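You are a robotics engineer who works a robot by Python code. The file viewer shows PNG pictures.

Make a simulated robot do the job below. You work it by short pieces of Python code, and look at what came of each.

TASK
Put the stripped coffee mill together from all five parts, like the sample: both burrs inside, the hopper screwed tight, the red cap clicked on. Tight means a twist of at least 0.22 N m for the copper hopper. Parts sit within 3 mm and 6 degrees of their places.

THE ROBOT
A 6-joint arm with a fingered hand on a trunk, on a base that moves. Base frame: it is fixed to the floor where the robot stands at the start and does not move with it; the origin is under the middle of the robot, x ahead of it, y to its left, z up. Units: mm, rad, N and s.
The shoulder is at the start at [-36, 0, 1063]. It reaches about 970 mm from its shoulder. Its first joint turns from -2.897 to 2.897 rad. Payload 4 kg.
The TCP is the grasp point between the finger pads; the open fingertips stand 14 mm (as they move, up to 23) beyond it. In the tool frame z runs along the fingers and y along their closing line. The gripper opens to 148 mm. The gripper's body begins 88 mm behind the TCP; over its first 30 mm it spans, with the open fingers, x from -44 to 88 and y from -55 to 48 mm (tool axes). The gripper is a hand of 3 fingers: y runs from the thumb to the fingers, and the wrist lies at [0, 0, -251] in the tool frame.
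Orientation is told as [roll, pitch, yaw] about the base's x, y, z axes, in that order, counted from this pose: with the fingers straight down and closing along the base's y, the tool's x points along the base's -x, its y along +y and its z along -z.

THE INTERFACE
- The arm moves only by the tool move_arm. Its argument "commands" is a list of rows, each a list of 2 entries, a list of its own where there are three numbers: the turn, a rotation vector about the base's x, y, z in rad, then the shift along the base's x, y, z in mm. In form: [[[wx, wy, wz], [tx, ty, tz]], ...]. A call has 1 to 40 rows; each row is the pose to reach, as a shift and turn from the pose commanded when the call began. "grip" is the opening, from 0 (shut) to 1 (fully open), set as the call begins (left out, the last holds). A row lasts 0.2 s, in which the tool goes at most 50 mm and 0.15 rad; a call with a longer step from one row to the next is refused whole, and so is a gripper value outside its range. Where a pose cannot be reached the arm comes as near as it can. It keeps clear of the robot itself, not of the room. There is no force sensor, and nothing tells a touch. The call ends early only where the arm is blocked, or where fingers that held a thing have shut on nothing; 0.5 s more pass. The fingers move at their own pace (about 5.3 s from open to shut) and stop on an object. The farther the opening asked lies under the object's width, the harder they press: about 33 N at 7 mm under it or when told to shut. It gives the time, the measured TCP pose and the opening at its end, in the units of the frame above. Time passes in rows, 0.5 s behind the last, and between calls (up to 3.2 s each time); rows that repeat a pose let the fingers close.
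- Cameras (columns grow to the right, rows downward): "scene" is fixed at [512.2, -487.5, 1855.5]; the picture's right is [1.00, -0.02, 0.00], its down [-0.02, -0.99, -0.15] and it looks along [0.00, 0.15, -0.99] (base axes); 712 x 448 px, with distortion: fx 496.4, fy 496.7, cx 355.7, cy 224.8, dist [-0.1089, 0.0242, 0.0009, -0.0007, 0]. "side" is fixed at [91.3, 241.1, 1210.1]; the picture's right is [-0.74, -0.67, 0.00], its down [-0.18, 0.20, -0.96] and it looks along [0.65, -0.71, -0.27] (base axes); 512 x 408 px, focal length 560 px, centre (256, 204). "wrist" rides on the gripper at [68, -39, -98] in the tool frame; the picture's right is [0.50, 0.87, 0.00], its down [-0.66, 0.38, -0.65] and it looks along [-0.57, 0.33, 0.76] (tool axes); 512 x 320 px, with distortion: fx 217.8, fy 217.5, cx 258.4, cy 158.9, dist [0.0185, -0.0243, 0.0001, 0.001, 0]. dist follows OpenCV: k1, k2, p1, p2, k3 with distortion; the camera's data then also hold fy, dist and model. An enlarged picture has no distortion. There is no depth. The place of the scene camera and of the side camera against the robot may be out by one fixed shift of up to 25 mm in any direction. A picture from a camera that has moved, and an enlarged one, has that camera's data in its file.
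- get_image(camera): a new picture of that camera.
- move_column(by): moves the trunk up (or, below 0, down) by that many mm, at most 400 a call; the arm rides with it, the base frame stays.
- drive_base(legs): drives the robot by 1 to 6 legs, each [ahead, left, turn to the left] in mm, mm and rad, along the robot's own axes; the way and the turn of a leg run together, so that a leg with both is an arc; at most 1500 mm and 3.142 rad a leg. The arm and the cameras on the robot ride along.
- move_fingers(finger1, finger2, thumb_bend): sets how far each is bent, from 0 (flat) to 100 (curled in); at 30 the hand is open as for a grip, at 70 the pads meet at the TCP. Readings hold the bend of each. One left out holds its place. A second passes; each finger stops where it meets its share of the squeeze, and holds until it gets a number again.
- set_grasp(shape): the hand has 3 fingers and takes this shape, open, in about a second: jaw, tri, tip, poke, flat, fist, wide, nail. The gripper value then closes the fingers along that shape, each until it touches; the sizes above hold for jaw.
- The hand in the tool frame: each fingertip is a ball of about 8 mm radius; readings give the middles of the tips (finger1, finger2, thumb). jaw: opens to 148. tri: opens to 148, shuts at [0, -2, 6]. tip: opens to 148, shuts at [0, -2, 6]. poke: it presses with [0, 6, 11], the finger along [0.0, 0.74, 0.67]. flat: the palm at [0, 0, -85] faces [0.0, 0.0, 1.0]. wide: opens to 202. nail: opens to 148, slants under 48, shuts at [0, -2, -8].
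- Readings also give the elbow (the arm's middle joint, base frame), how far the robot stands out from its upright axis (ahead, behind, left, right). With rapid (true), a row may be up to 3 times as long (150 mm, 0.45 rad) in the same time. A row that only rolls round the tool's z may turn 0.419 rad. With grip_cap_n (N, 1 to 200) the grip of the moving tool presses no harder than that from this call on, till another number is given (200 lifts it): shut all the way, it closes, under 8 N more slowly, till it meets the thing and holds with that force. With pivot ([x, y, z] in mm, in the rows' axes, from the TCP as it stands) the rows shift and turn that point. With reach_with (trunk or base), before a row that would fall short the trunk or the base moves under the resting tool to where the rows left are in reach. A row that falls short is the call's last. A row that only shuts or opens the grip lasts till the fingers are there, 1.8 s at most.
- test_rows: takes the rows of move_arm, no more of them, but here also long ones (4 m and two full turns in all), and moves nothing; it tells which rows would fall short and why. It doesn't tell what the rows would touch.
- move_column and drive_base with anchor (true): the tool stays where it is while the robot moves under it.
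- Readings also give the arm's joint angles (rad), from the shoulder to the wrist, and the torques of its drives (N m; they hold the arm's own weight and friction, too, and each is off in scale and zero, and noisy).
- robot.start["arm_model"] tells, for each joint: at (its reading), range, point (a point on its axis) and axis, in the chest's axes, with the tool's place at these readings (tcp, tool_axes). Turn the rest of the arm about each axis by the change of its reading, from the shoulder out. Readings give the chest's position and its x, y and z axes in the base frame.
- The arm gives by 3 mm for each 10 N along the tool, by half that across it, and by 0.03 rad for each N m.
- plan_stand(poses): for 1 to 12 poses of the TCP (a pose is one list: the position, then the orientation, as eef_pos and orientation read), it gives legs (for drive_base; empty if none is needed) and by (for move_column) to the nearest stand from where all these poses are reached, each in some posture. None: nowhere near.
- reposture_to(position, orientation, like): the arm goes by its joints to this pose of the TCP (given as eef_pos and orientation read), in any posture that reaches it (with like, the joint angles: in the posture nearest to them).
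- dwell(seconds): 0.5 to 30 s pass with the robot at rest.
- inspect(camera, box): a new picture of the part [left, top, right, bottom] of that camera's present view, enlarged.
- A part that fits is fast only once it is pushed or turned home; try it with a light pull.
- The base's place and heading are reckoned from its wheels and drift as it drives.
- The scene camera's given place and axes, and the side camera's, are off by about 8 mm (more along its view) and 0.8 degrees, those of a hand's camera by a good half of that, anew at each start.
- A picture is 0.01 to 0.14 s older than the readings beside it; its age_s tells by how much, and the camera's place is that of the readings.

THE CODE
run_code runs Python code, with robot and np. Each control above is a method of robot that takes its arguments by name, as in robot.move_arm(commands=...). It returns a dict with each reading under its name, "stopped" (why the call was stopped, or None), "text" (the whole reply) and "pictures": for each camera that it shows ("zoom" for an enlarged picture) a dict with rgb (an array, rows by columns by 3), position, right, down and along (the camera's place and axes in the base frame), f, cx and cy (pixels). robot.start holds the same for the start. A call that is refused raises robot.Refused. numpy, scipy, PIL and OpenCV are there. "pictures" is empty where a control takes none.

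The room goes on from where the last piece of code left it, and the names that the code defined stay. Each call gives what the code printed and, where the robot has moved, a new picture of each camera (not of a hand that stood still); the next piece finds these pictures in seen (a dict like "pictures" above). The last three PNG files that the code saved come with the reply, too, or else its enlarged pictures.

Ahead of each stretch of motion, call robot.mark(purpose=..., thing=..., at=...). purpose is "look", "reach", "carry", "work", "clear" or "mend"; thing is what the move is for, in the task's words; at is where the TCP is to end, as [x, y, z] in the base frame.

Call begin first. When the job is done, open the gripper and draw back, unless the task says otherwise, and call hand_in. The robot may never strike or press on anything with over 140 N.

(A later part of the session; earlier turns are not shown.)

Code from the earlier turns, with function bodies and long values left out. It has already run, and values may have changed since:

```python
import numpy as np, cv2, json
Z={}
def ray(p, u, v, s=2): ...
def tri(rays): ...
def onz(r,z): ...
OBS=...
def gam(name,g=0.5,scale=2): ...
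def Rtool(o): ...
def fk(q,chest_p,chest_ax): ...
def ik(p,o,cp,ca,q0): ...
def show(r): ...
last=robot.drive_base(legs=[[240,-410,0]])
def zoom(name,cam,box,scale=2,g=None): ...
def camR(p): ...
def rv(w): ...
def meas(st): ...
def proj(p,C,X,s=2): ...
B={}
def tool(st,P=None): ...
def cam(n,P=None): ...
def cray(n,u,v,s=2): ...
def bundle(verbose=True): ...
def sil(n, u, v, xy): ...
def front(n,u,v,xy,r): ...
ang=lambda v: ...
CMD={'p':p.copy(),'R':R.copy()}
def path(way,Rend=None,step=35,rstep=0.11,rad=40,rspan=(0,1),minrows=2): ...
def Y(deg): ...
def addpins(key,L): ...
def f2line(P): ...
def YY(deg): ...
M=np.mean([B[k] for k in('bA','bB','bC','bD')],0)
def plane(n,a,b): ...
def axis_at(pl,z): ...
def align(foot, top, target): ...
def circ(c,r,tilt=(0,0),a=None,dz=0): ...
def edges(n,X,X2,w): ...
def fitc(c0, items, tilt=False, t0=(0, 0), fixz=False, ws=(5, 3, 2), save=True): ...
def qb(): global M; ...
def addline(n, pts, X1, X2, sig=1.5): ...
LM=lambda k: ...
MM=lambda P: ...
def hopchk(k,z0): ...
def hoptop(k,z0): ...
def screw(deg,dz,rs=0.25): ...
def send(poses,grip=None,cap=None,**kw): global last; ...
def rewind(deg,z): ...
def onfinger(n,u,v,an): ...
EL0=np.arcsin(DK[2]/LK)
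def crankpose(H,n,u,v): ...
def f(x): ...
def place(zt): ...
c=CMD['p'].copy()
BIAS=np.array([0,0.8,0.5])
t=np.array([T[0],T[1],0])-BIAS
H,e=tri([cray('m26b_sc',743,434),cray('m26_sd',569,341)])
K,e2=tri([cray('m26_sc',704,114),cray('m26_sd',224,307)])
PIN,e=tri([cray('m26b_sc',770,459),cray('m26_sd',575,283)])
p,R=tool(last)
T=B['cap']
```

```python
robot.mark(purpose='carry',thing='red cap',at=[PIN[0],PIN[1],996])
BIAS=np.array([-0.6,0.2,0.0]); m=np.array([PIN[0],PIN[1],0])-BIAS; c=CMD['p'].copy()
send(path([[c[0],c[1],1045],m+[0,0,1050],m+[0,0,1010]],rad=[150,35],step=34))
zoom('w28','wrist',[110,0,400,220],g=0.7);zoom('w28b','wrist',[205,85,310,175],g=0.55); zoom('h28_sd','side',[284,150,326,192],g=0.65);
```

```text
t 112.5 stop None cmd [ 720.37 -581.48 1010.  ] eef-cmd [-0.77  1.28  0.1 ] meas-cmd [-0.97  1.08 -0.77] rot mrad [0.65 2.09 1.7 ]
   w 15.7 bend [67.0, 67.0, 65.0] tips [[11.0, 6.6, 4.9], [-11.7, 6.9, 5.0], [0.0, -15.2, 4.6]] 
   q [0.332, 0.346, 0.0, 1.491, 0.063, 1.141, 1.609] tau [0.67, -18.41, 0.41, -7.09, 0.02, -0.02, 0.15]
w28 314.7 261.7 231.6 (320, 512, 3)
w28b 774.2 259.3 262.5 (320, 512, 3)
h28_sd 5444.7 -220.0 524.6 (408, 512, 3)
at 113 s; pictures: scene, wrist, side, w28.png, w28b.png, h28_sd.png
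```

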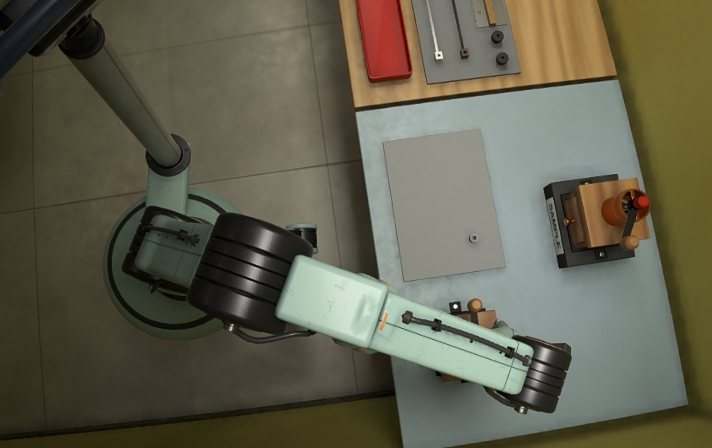

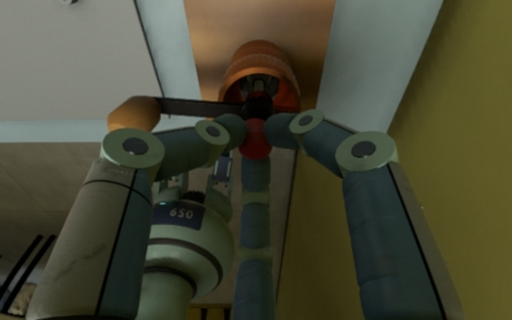

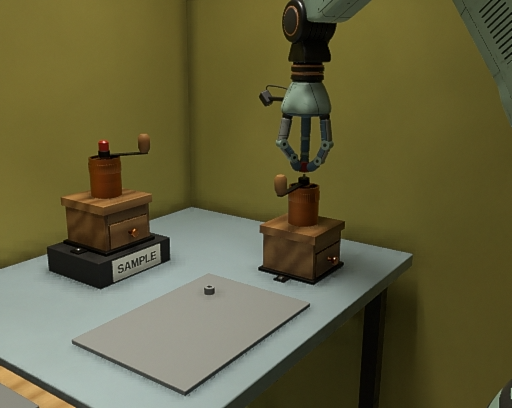

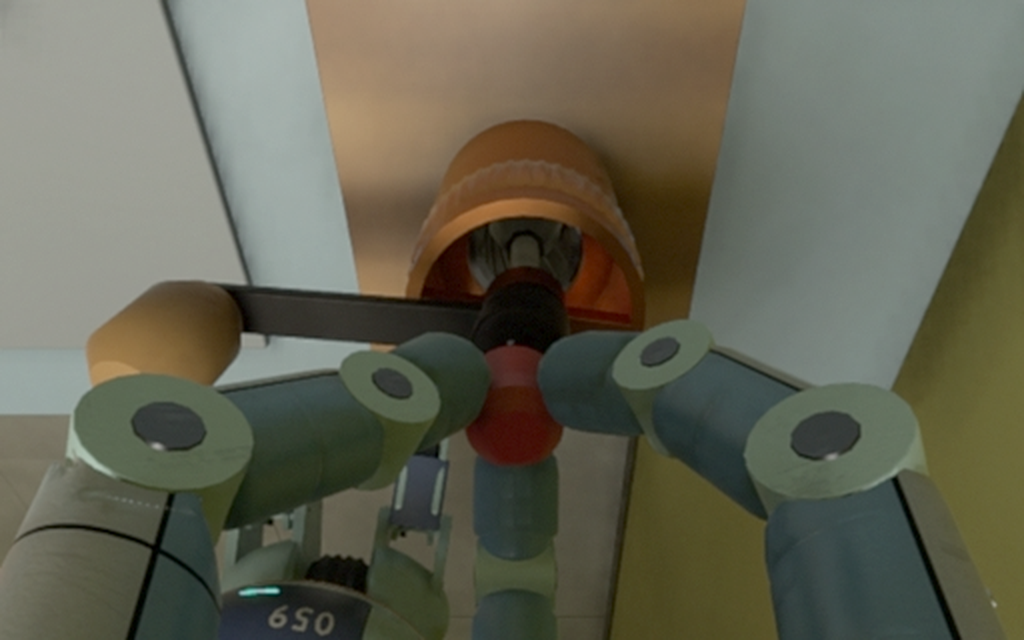

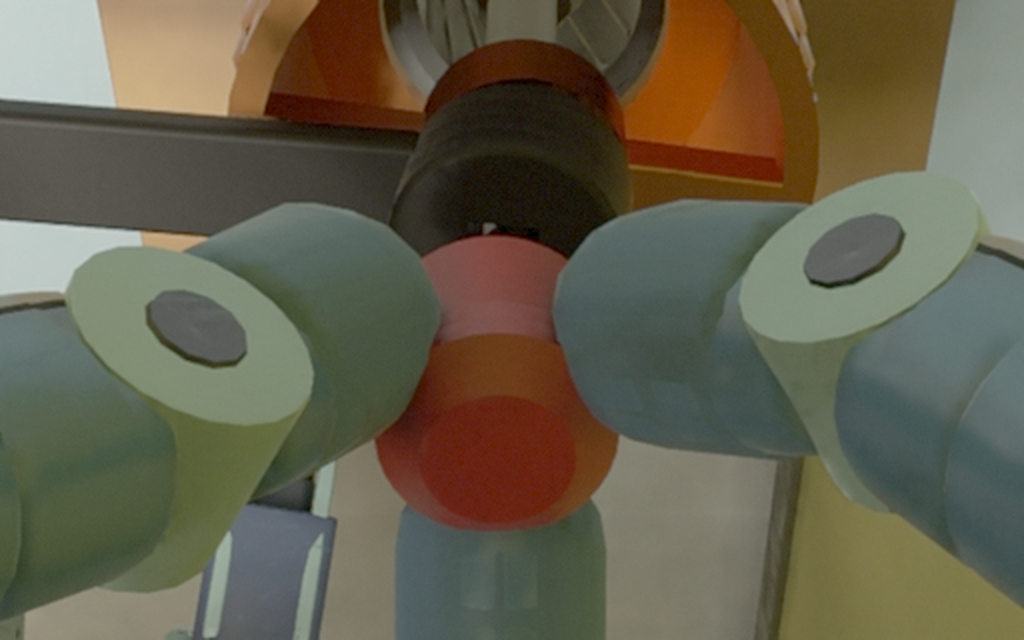

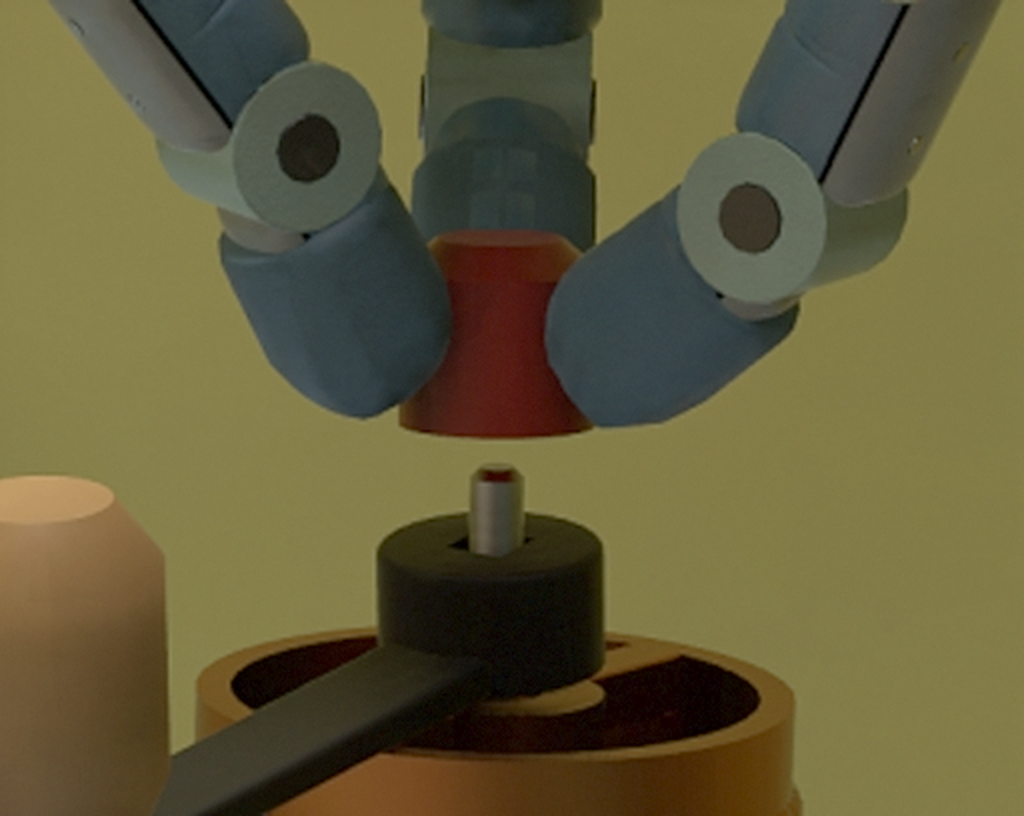

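```python
addline('w28',[(306,3),(358.5,285)],LM('bB'),LM('bA'));addline('w28',[(746.5,3),(691,315)],LM('bC'),LM('bD'))
xh=fitc(B['htop'],[('w28b',29,0,(265,310)),('w28b',29,0,(55,75)),('w28',25.6,0,(-70,70)),('w28b',25.6,0,(-80,-45))],fixz=True,ws=(8,5,3,2),save=False)
OBS['htop']+=[('w28b',*proj(Z['w28b'],cam('w28b'),xh[:3]))]
qb()
PIN,e=tri([cray('m26b_sc',770,459),cray('m26_sd',575,283)]);print('pin',PIN,e,sil('h28_sd',497,467,PIN))
X,e=tri([cray('h28_sd',502,238),cray('w28b',497,459)]);print(X,e)
x=fitc(X,[('w28b',6,0),('w28b',9.5,-3,(90,280)),('w28b',9.5,-3,(-20,35)),('w28b',9.5,-18,(-30,50)),('h28_sd',6,0,(240,380)),('h28_sd',9.5,-18,(45,190))],tilt=True,t0=(.07,.05),ws=(6,4,3,2))
bot=x[:3]+rv([x[3],x[4],0])@[0,0,-18];print(bot)
```

```text
fit [ 719.81 -581.87  964.67] tilt deg [0. 0.] [('w28b', 29, -0.34, 0.34, 12), ('w28b', 29, 0.48, 0.48, 4), ('w28', 25.6, -0.08, 0.11, 46), ('w28b', 25.6, 0.33, 0.33, 12)]
cost 38.29577929173794 187
  res cap w0 [-3.22  1.36]
mill [ 719.99 -582.26  890.77]
tool [ 719.42 -580.7  1008.93] [-0.95  0.78 -1.07] [0.76 2.09 1.7 ]
pin [ 719.75 -581.22  987.18] [0.02 0.02] [  0.02 987.25]
[ 719.9  -580.57 1009.61] [0.33 0.33]
fit [ 720.15 -580.46 1009.77] tilt deg [1.99 2.27] [('w28b', 6, -0.01, 0.19, 112), ('w28b', 9.5, -0.2, 0.29, 63), ('w28b', 9.5, -0.01, 0.1, 18), ('w28b', 9.5, -0.0, 0.1, 26), ('h28_sd', 6, 0.01, 0.31, 47), ('h28_sd', 9.5, -0.1, 0.2, 46)]
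[ 719.44 -579.83  991.79]
at 113 s; pictures: h28_sd_fit.png, w28b_fit.png
```

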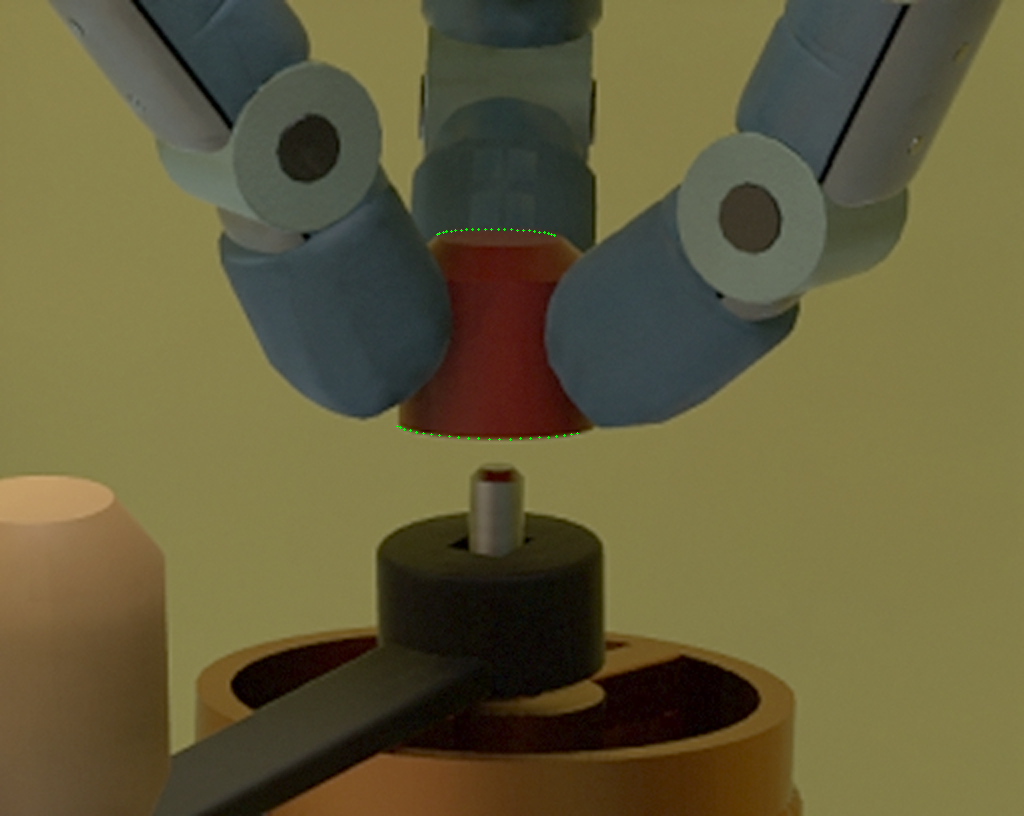

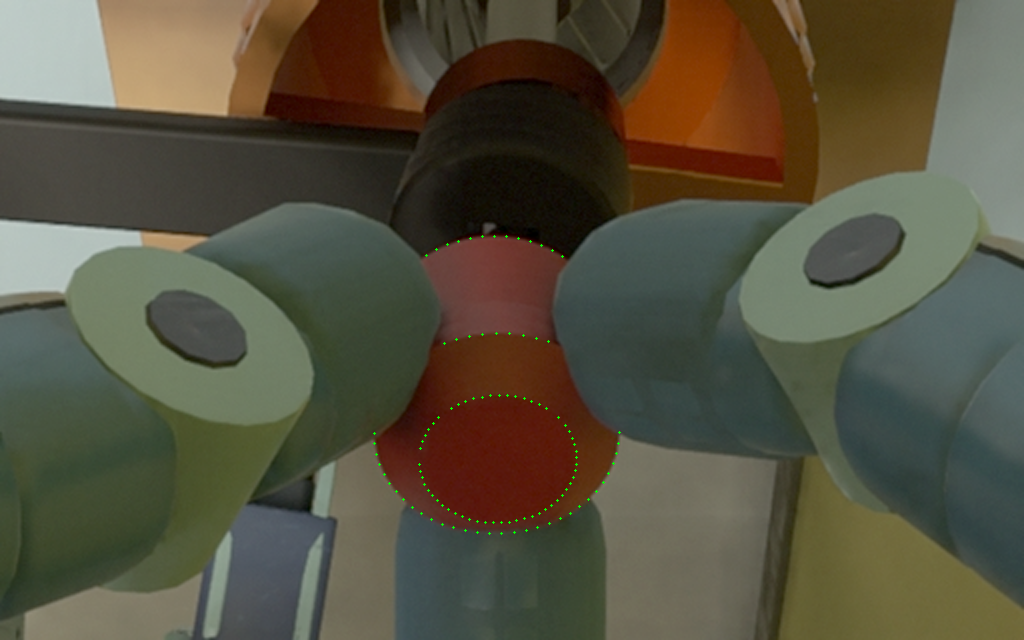

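```python
pn,Rn=align(bot,x[:3],[719.8,-581.4,980.0]); print(pn)
send(path([pn+[0,0,9],pn],Rn,step=3,rad=1,rspan=(0,.3)))
def capchk(k):
    zoom(f'w{k}','wrist',[205,85,310,175],g=0.55); zoom(f'h{k}_sd','side',[272,152,324,200],g=0.6)
capchk(29)
```

```text
[ 720.05 -582.45  998.21]
t 113.9 stop None cmd [ 720.05 -582.45  998.21] eef-cmd [-0.35  0.35  0.09] meas-cmd [-0.06 -0.09  0.17] rot mrad [0.65 5.16 2.36]
   w 15.8 bend [67.0, 67.0, 65.0] tips [[12.2, 5.4, 5.4], [-11.4, 6.0, 4.8], [0.0, -15.2, 4.6]] 
   q [0.323, 0.328, 0.0, 1.553, 0.038, 1.049, 1.628] tau [0.63, -17.75, 0.36, -7.02, -0.02, -0.06, 0.14]
w29 774.2 259.3 262.5 (320, 512, 3)
h29_sd 4764.1 -101.0 442.0 (408, 512, 3)
at 114 s; pictures: scene, wrist, side, w29.png, h29_sd.png
```

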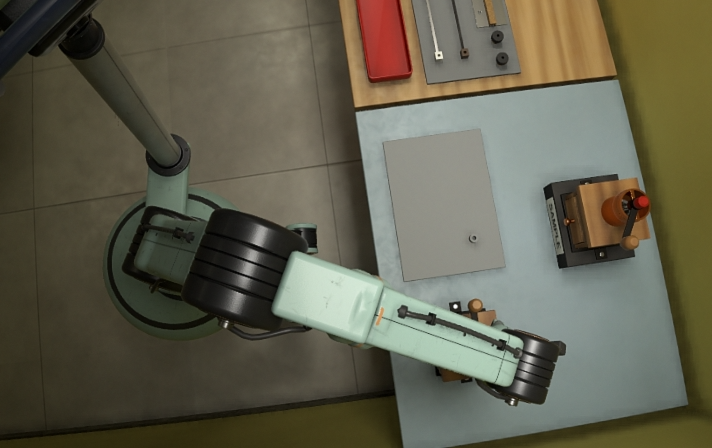

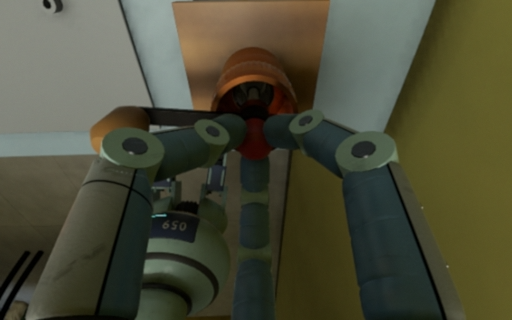

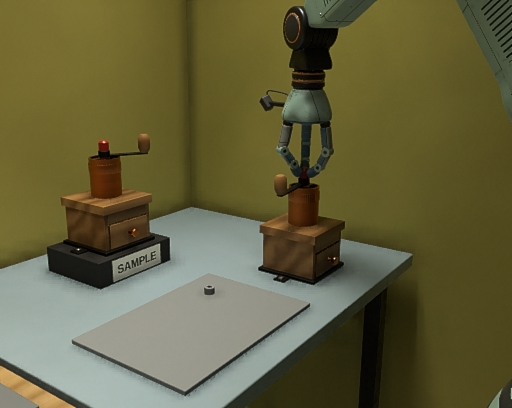

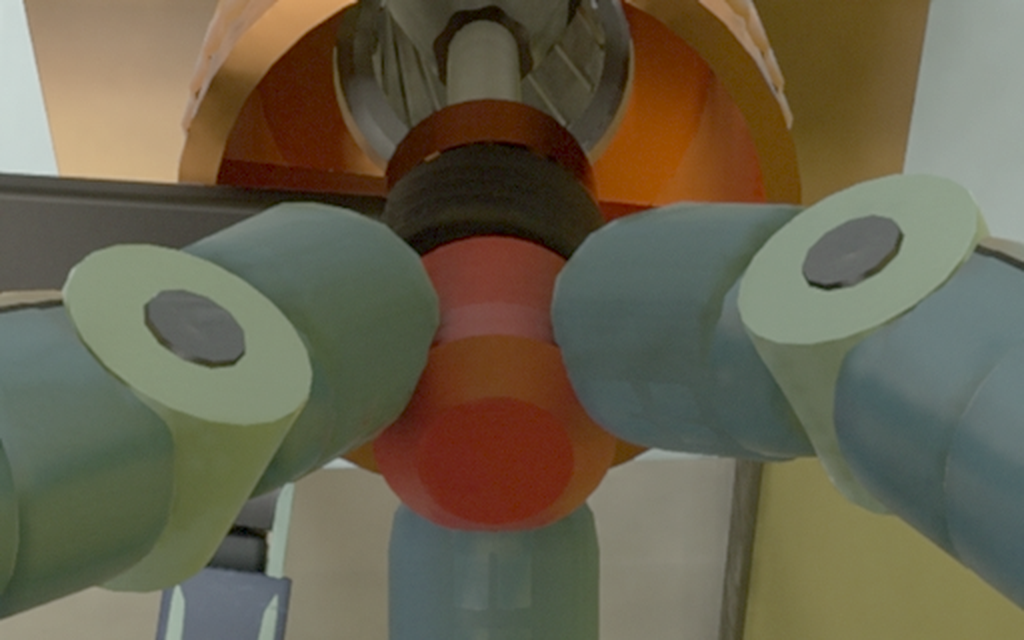

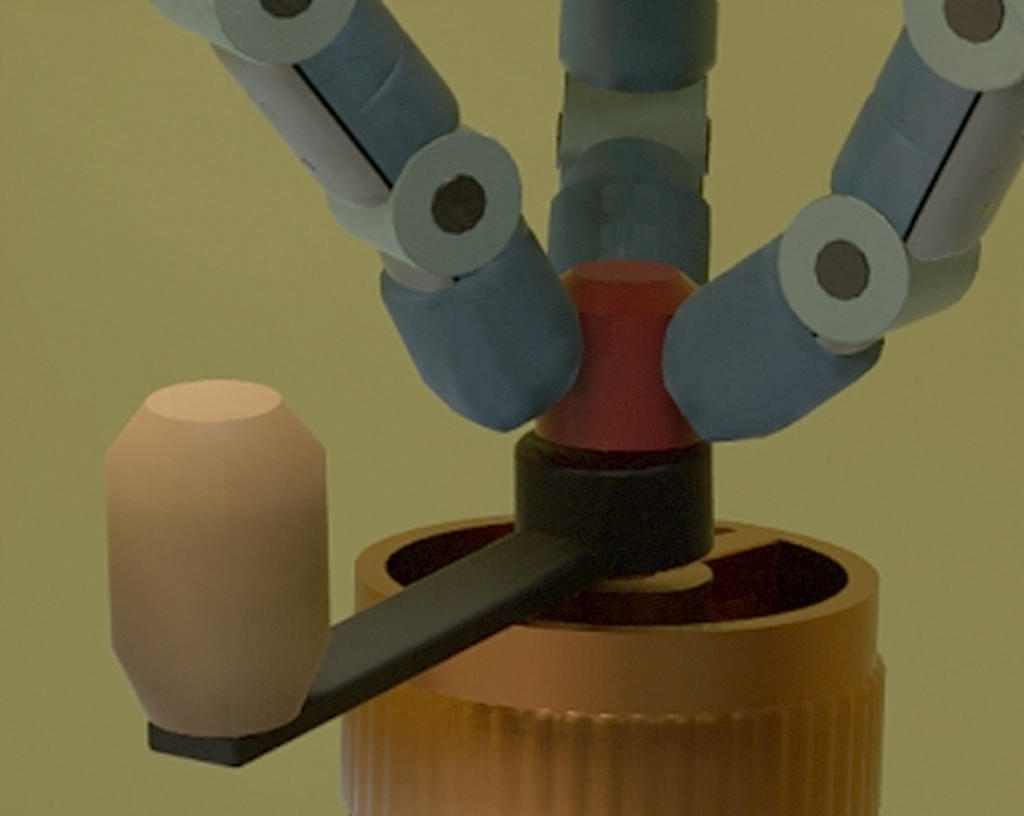

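```python
print('cap top',sil('h29_sd',627,271,PIN))
robot.mark(purpose='work',thing='red cap',at=[720,-582,995])
C0=CMD['p'].copy()
send(path([C0+[0,-0.3,-8]],step=2.5))
capchk(30)
```

```text
cap top [  0.62 998.91]
t 115.4 stop None cmd [ 720.05 -582.75  990.21] eef-cmd [-0.45 -0.15  2.99] meas-cmd [0.11 0.4  3.1 ] rot mrad [-0.87 -0.2   2.4 ]
   w 17.0 bend [68.0, 68.0, 65.0] tips [[11.8, 6.3, 5.4], [-11.4, 6.0, 4.8], [0.0, -15.2, 4.6]] 
   q [0.321, 0.333, 0.0, 1.56, 0.038, 1.033, 1.628] tau [0.24, -12.8, 0.22, -4.28, 0.05, 0.16, 0.17]
w30 774.2 259.3 262.5 (320, 512, 3)
h30_sd 4764.1 -101.0 442.0 (408, 512, 3)
at 115 s; pictures: scene, wrist, side, w30.png, h30_sd.png
```

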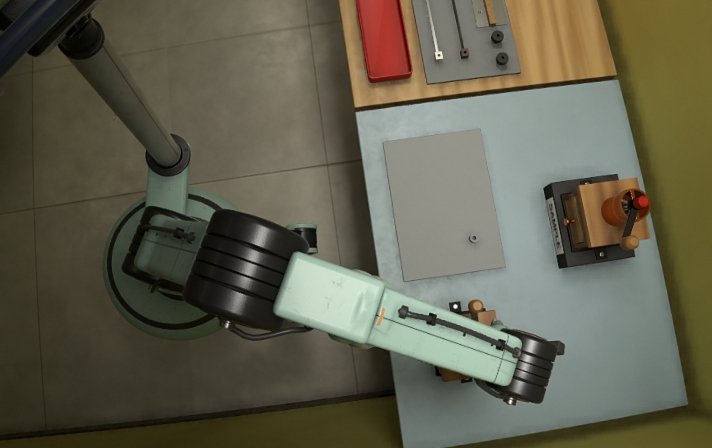

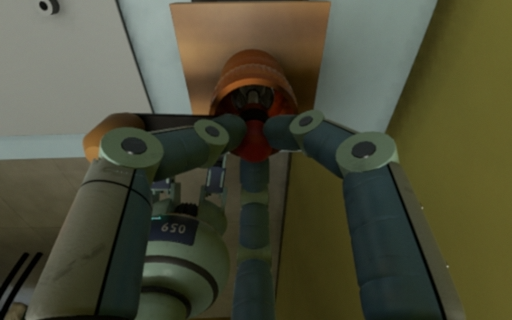

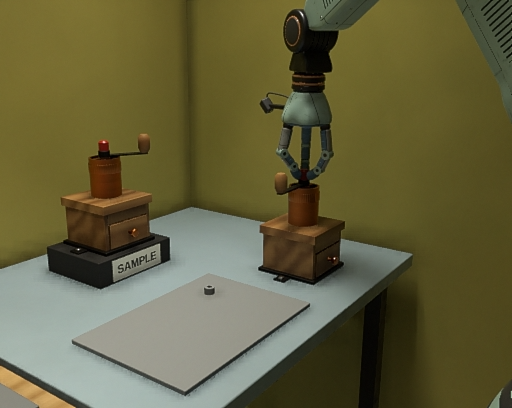

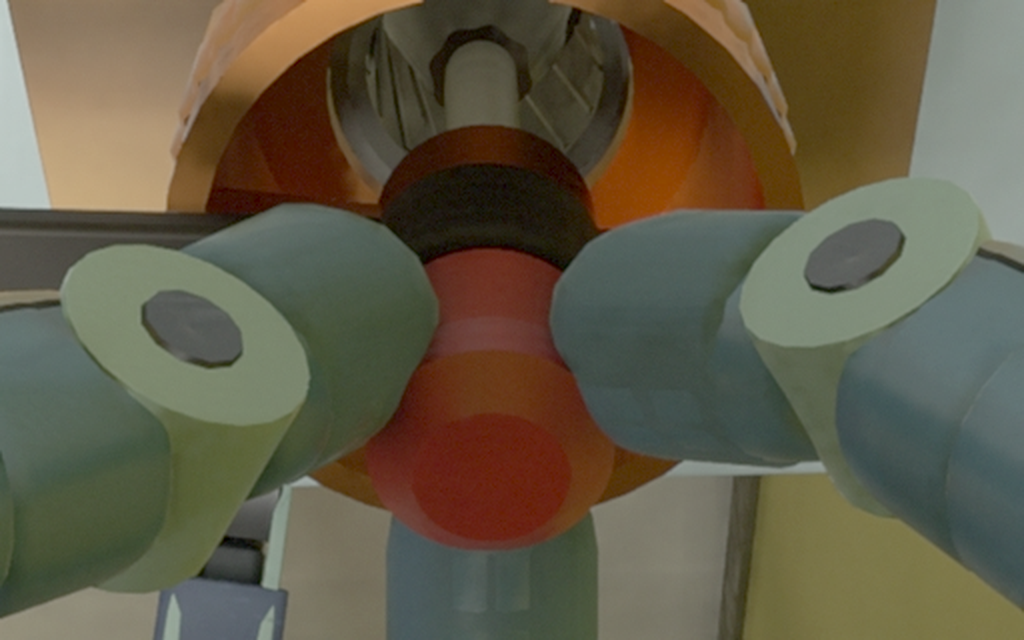

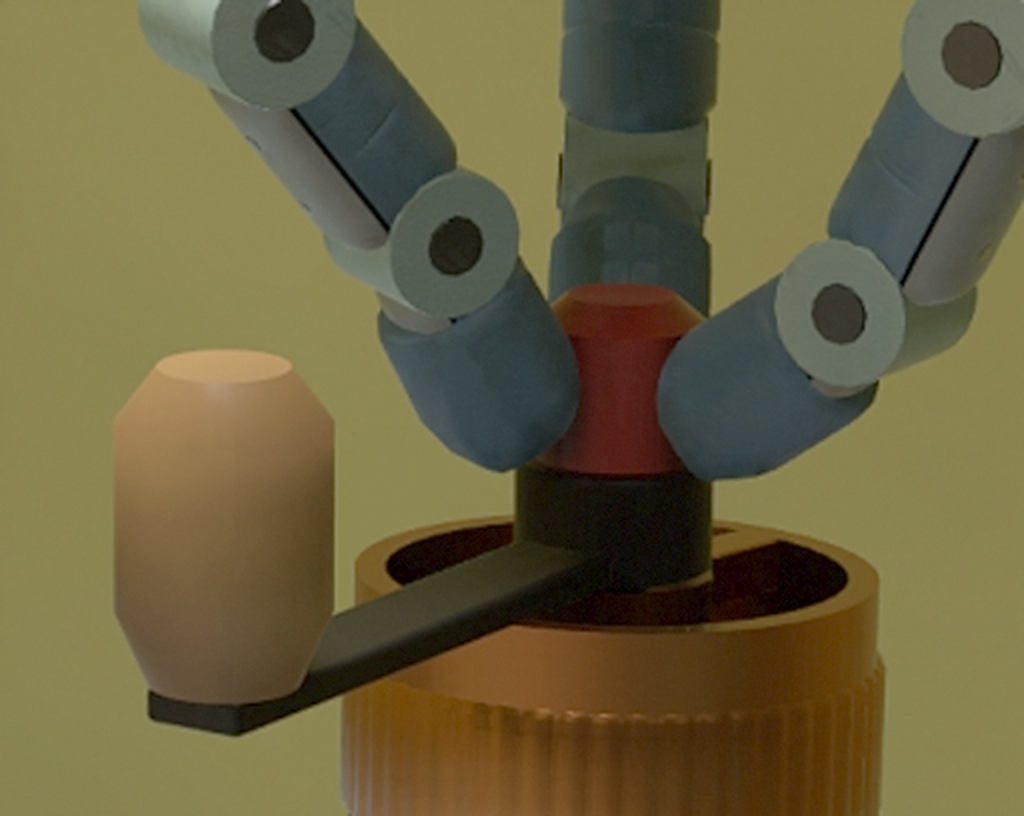

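```python
AXM=np.array([719.95,-581.8,0])
print('cap top',sil('h30_sd',624,294,AXM),'cap bottom',front('h30_sd',618,474,AXM,9.5),'hub bottom',front('h30_sd',660,587,AXM,11),'box',M[2])
T=B['scap'];bt=tri([cray('samp_sd',875,747),cray('samp_sc',258,800)])[0][2]
print('sample rel',T[2]-bt,[front('samp_sd',*uv,T,r)-bt for uv,r in(((328,264),9.5),((332,340),11),((336,360),29))],B['sknob'][2]-bt,bt)
zoom('s30_sd','side',[88,134,122,166],g=0.5); zoom('h30b_sd','side',[288,162,322,194],g=0.5);
```

```text
cap top [  0.18 996.2 ] cap bottom 978.0421899760333 hub bottom 965.5031110442525 box 890.774617701418
sample rel 105.16633544895092 [np.float64(86.77914025760754), np.float64(74.4741952993553), np.float64(74.50595809510469)] 112.97457155003451 940.858811909634
s30_sd 7146.2 2181.2 892.5 (408, 512, 3)
h30b_sd 7146.2 -368.8 535.5 (408, 512, 3)
at 115 s; pictures: s30_sd.png, h30b_sd.png
```

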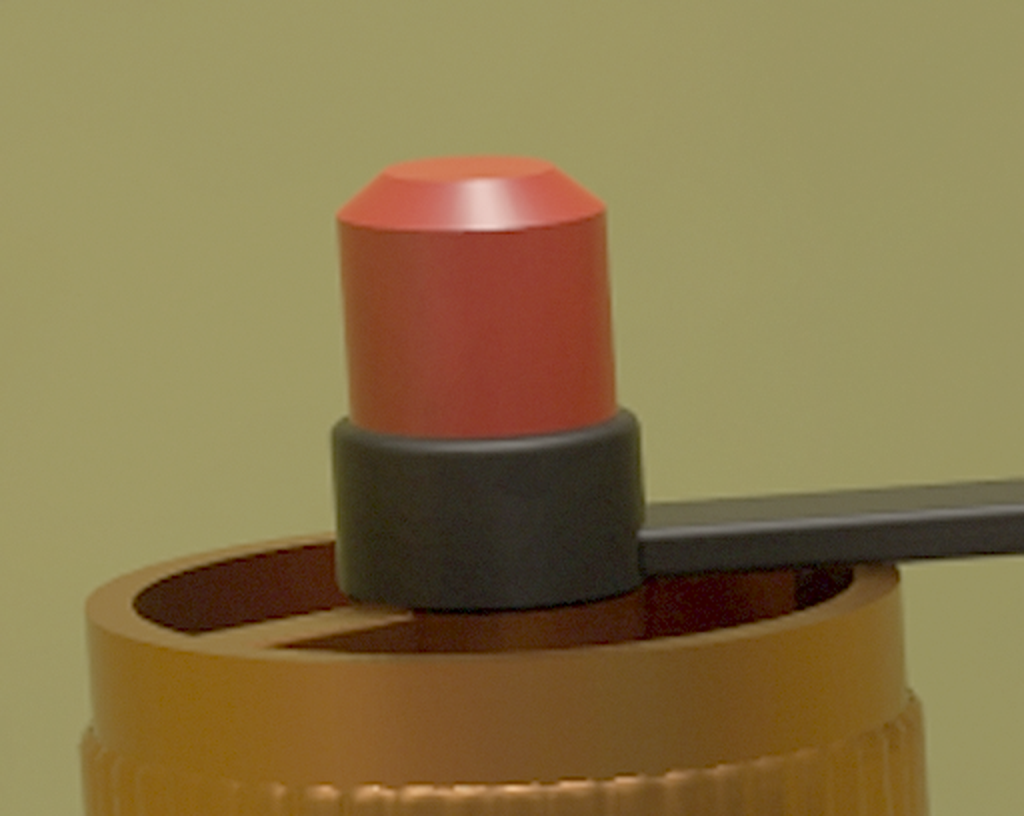

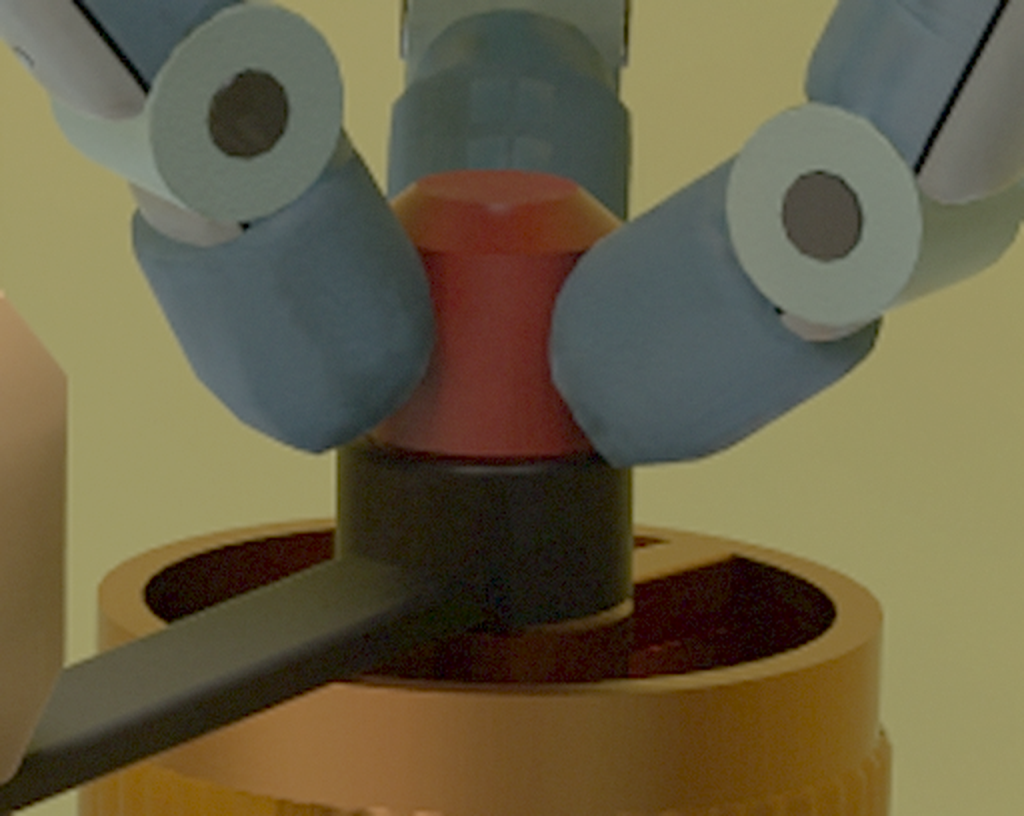

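```python
send(path([C0+[0,-0.3,-12]],step=2,minrows=3),grip=0,cap=33)
capchk(31); zoom('h31b_sd','side',[288,162,322,194],g=0.5);
```

```text
t 116.2 stop None cmd [ 720.05 -582.75  986.21] eef-cmd [ 0.35 -0.15  5.49] meas-cmd [ 0.38 -0.17  5.73] rot mrad [-1.79  0.63  1.14]
   w 17.8 bend [68.0, 68.0, 65.0] tips [[11.1, 7.2, 3.7], [-10.8, 5.9, 3.4], [0.3, -13.5, 4.3]] 
   q [0.321, 0.333, 0.0, 1.566, 0.038, 1.026, 1.628] tau [0.34, -10.29, 0.12, -2.63, 0.09, 0.07, 0.16]
w31 774.2 259.3 262.5 (320, 512, 3)
h31_sd 4764.1 -101.0 442.0 (408, 512, 3)
h31b_sd 7146.2 -368.8 535.5 (408, 512, 3)
at 116 s; pictures: scene, wrist, side, w31.png, h31_sd.png, h31b_sd.png
```

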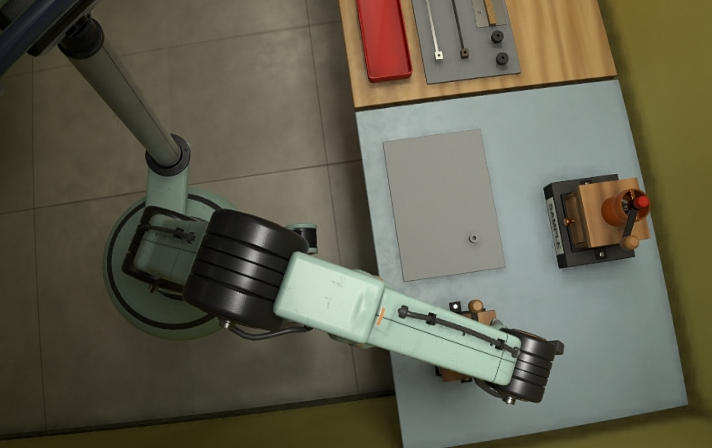

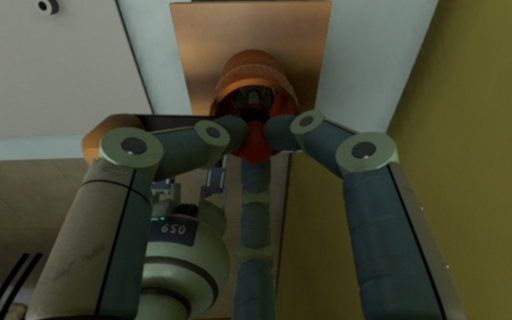

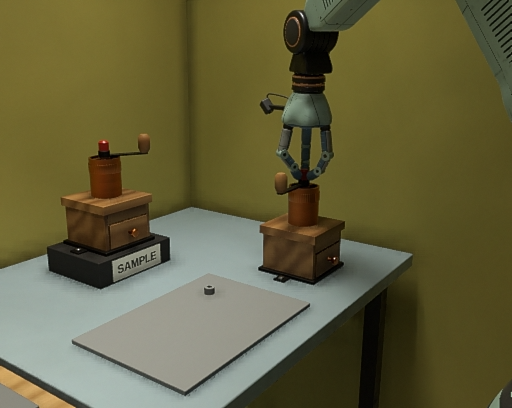

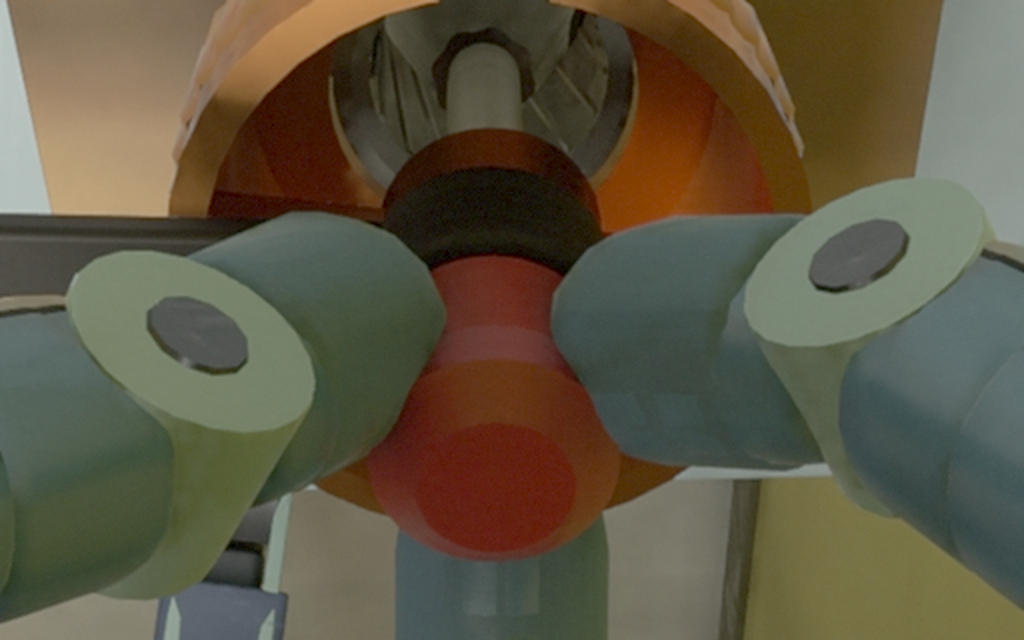

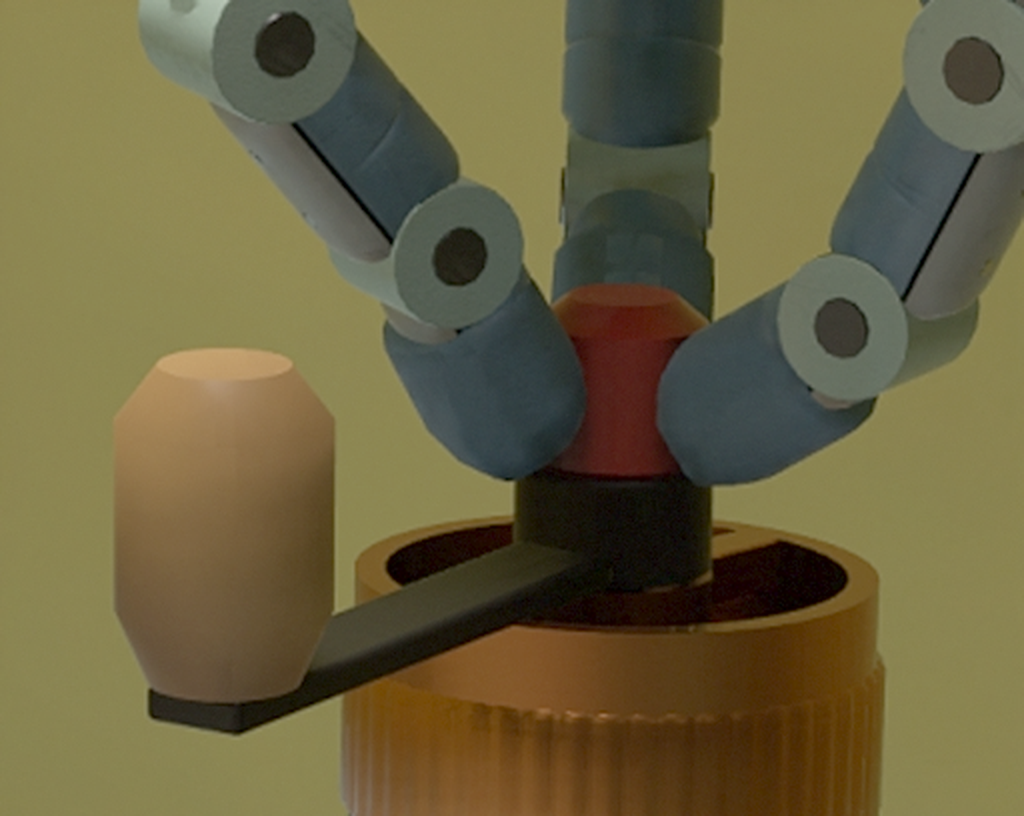

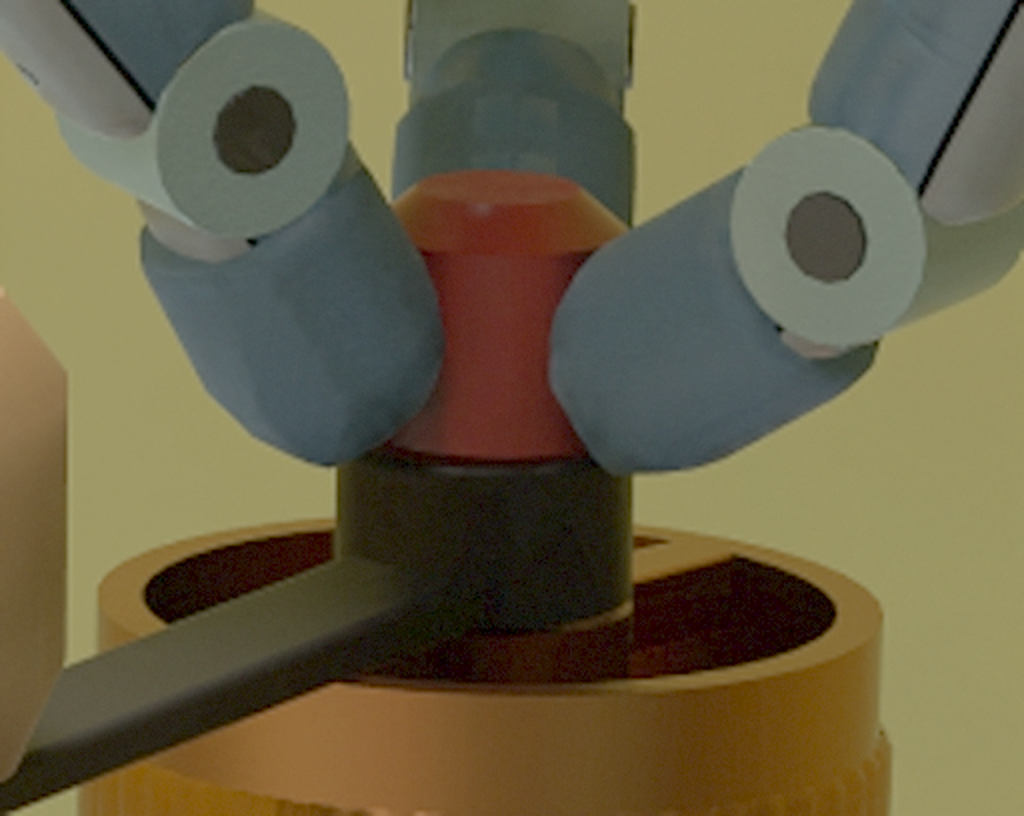

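```python
send(path([np.r_[CMD['p'][:2],997.0]],step=4,minrows=3))
capchk(32); zoom('h32b_sd','side',[288,162,322,194],g=0.5);
```

```text
t 117.3 stop None cmd [ 720.05 -582.75  997.  ] eef-cmd [-0.65 -0.95 -0.1 ] meas-cmd [-0.93 -0.85 -0.94] rot mrad [-0.19  3.44  1.61]
   w 17.4 bend [68.0, 68.0, 65.0] tips [[11.1, 7.2, 3.7], [-10.8, 5.9, 3.4], [0.3, -13.5, 4.3]] 
   q [0.321, 0.33, 0.0, 1.557, 0.037, 1.042, 1.628] tau [0.67, -18.36, 0.39, -7.49, 0.05, 0.07, 0.15]
w32 774.2 259.3 262.5 (320, 512, 3)
h32_sd 4764.1 -101.0 442.0 (408, 512, 3)
h32b_sd 7146.2 -368.8 535.5 (408, 512, 3)
at 117 s; pictures: scene, wrist, side, w32.png, h32_sd.png, h32b_sd.png
```

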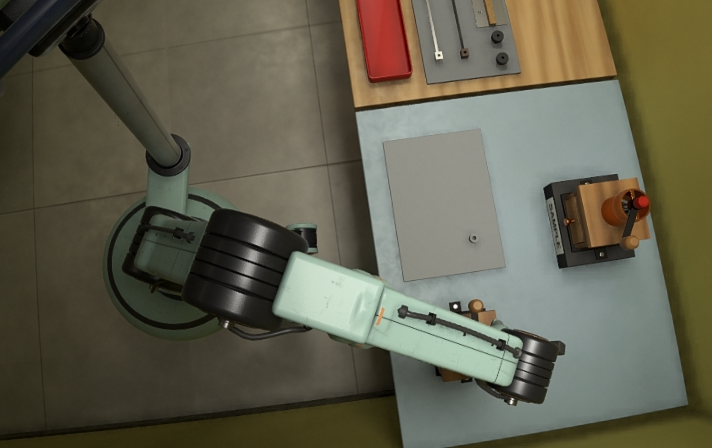

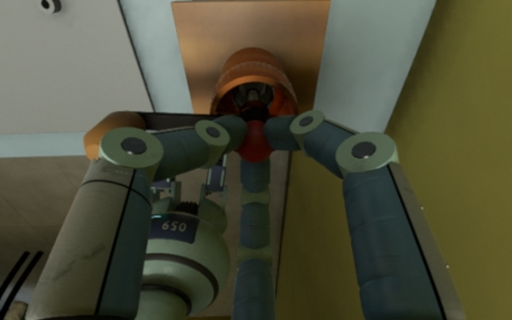

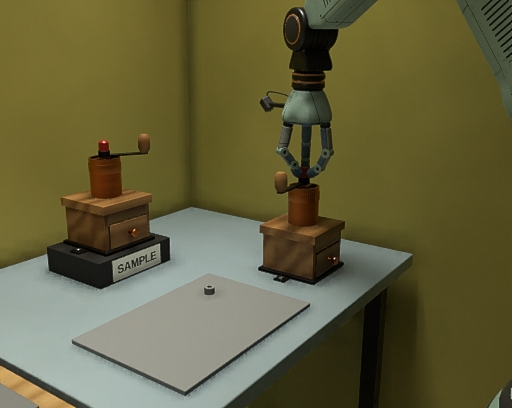

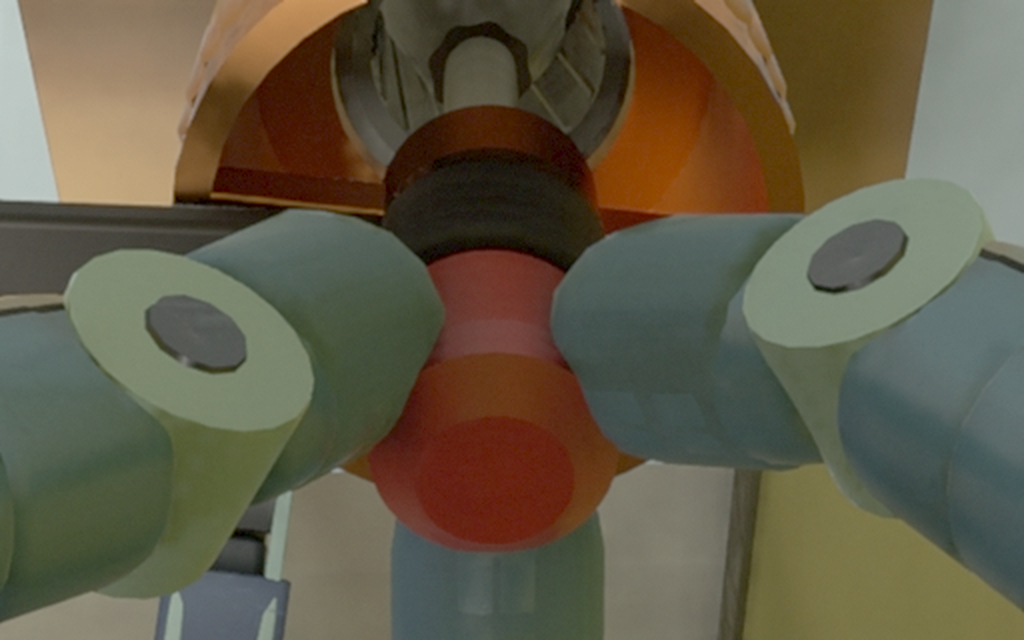

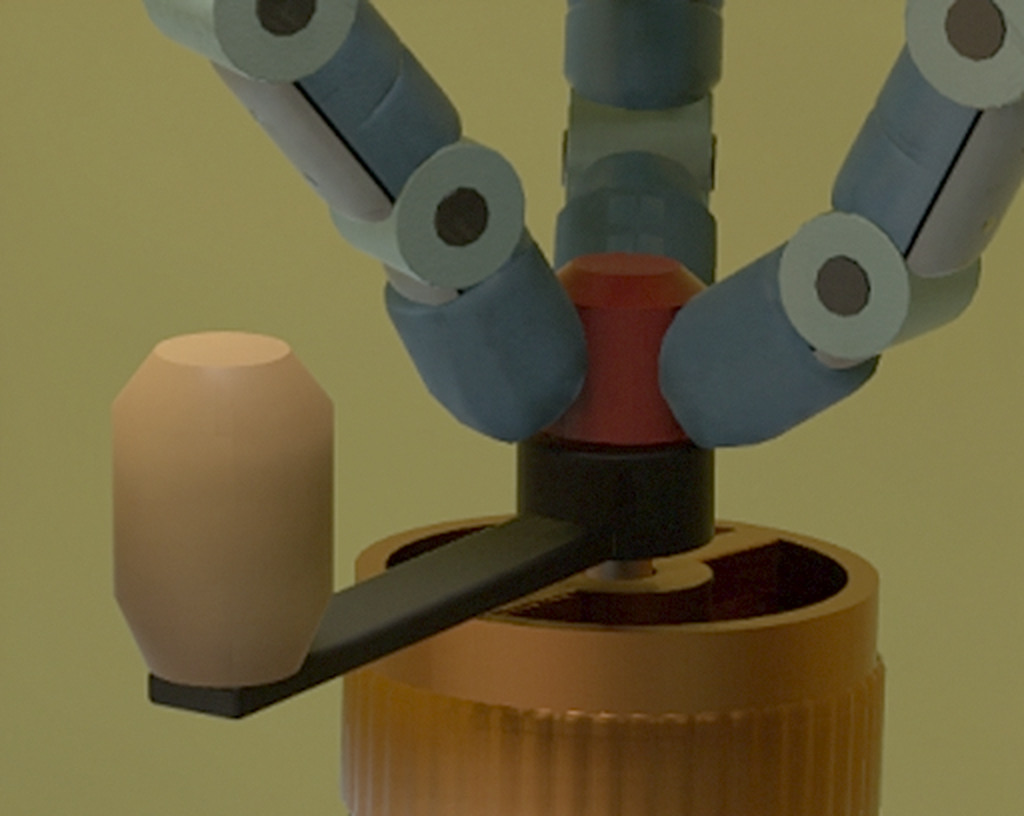

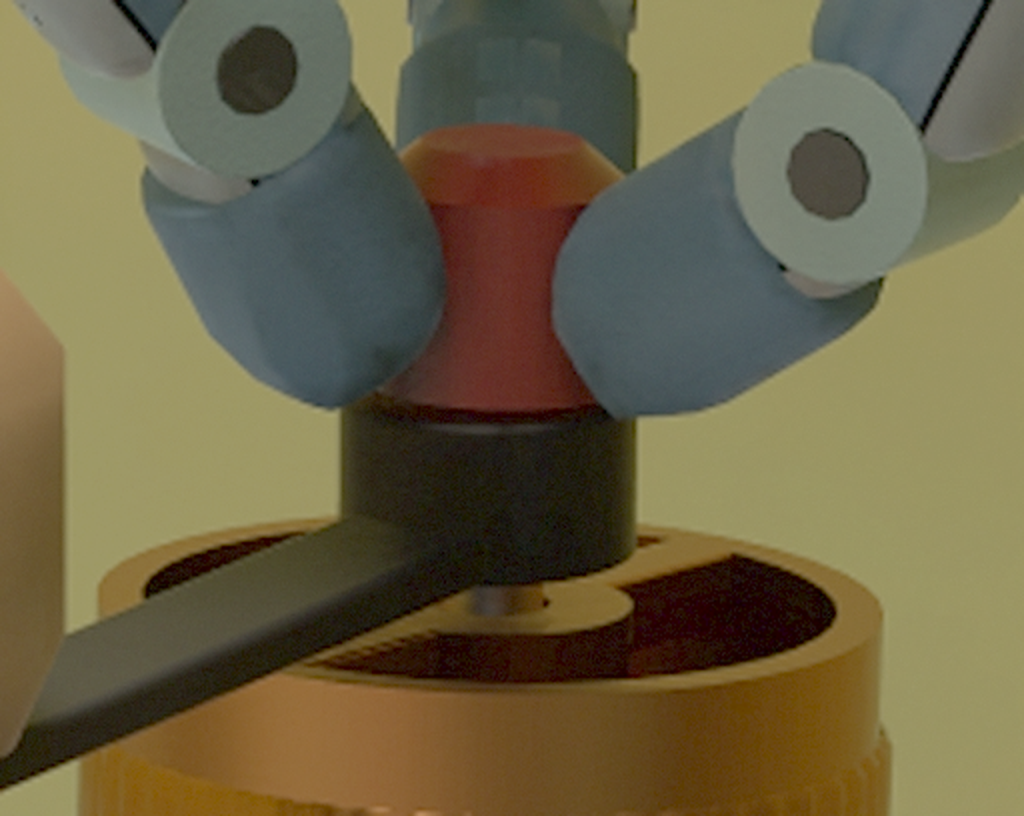

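```python
send(path([np.r_[CMD['p'][:2],992.3]],step=3,minrows=2))
c=CMD['p'].copy()
robot.mark(purpose='clear',thing='red cap',at=[590,-520,1130])
send([(c,CMD['R'])],grip=34/148,cap=200)
send(path([[c[0],c[1],1110],[590,-520,1130]],YY(157),rad=60,rspan=(.3,1),step=34),grip=80/148)
zoom('f_sd','side',[262,155,345,235],g=0.7); zoom('f_sc','scene',[445,295,510,375],g=0.7); zoom('fb_sd','side',[272,152,324,200],g=0.6);
```

```text
t 118.0 stop None cmd [ 720.05 -582.75  992.3 ] eef-cmd [-0.75 -0.65  1.3 ] meas-cmd [-0.46 -0.98  1.18] rot mrad [-0.02  3.7   1.68]
   w 17.4 bend [68.0, 68.0, 65.0] tips [[11.1, 7.2, 3.7], [-10.8, 5.9, 3.4], [0.3, -13.5, 4.3]] 
   q [0.321, 0.333, 0.0, 1.562, 0.038, 1.033, 1.628] tau [0.53, -16.78, 0.37, -6.26, 0.1, 0.15, 0.16]
t 119.1 stop None cmd [ 720.05 -582.75  992.3 ] eef-cmd [-0.25 -0.35 -0.7 ] meas-cmd [ 0.47  0.04 -0.62] rot mrad [1.62 4.29 0.93]
   w 33.7 bend [61.0, 61.0, 61.0] tips [[22.6, 13.1, 5.7], [-20.8, 12.4, 6.3], [-0.1, -24.8, 5.4]] 
   q [0.321, 0.335, 0.0, 1.564, 0.038, 1.033, 1.628] tau [0.87, -18.03, 0.27, -7.09, 0.0, -0.01, 0.16]
t 121.7 stop None cmd [ 590. -520. 1130.] eef-cmd [-0.8  0.6 -0.9] meas-cmd [-0.53  0.51 -0.87] rot mrad [-1.88 -3.68  4.4 ]
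   w 79.0 bend [49.0, 49.0, 49.0] tips [[41.2, 24.4, 5.9], [-40.9, 23.2, 6.2], [-0.5, -48.2, 5.8]] 
   q [0.307, -0.112, 0.0, 1.78, 0.054, 1.299, 1.646] tau [0.68, -9.32, 0.1, -7.52, 0.07, 0.07, 0.14]
f_sd 2858.5 13.8 249.9 (408, 512, 3)
f_sc 2697.1 -316.2 -383.3 (449, 712, 3)
fb_sd 4764.1 -101.0 442.0 (408, 512, 3)
at 122 s; pictures: scene, wrist, side, f_sd.png, f_sc.png, fb_sd.png
```

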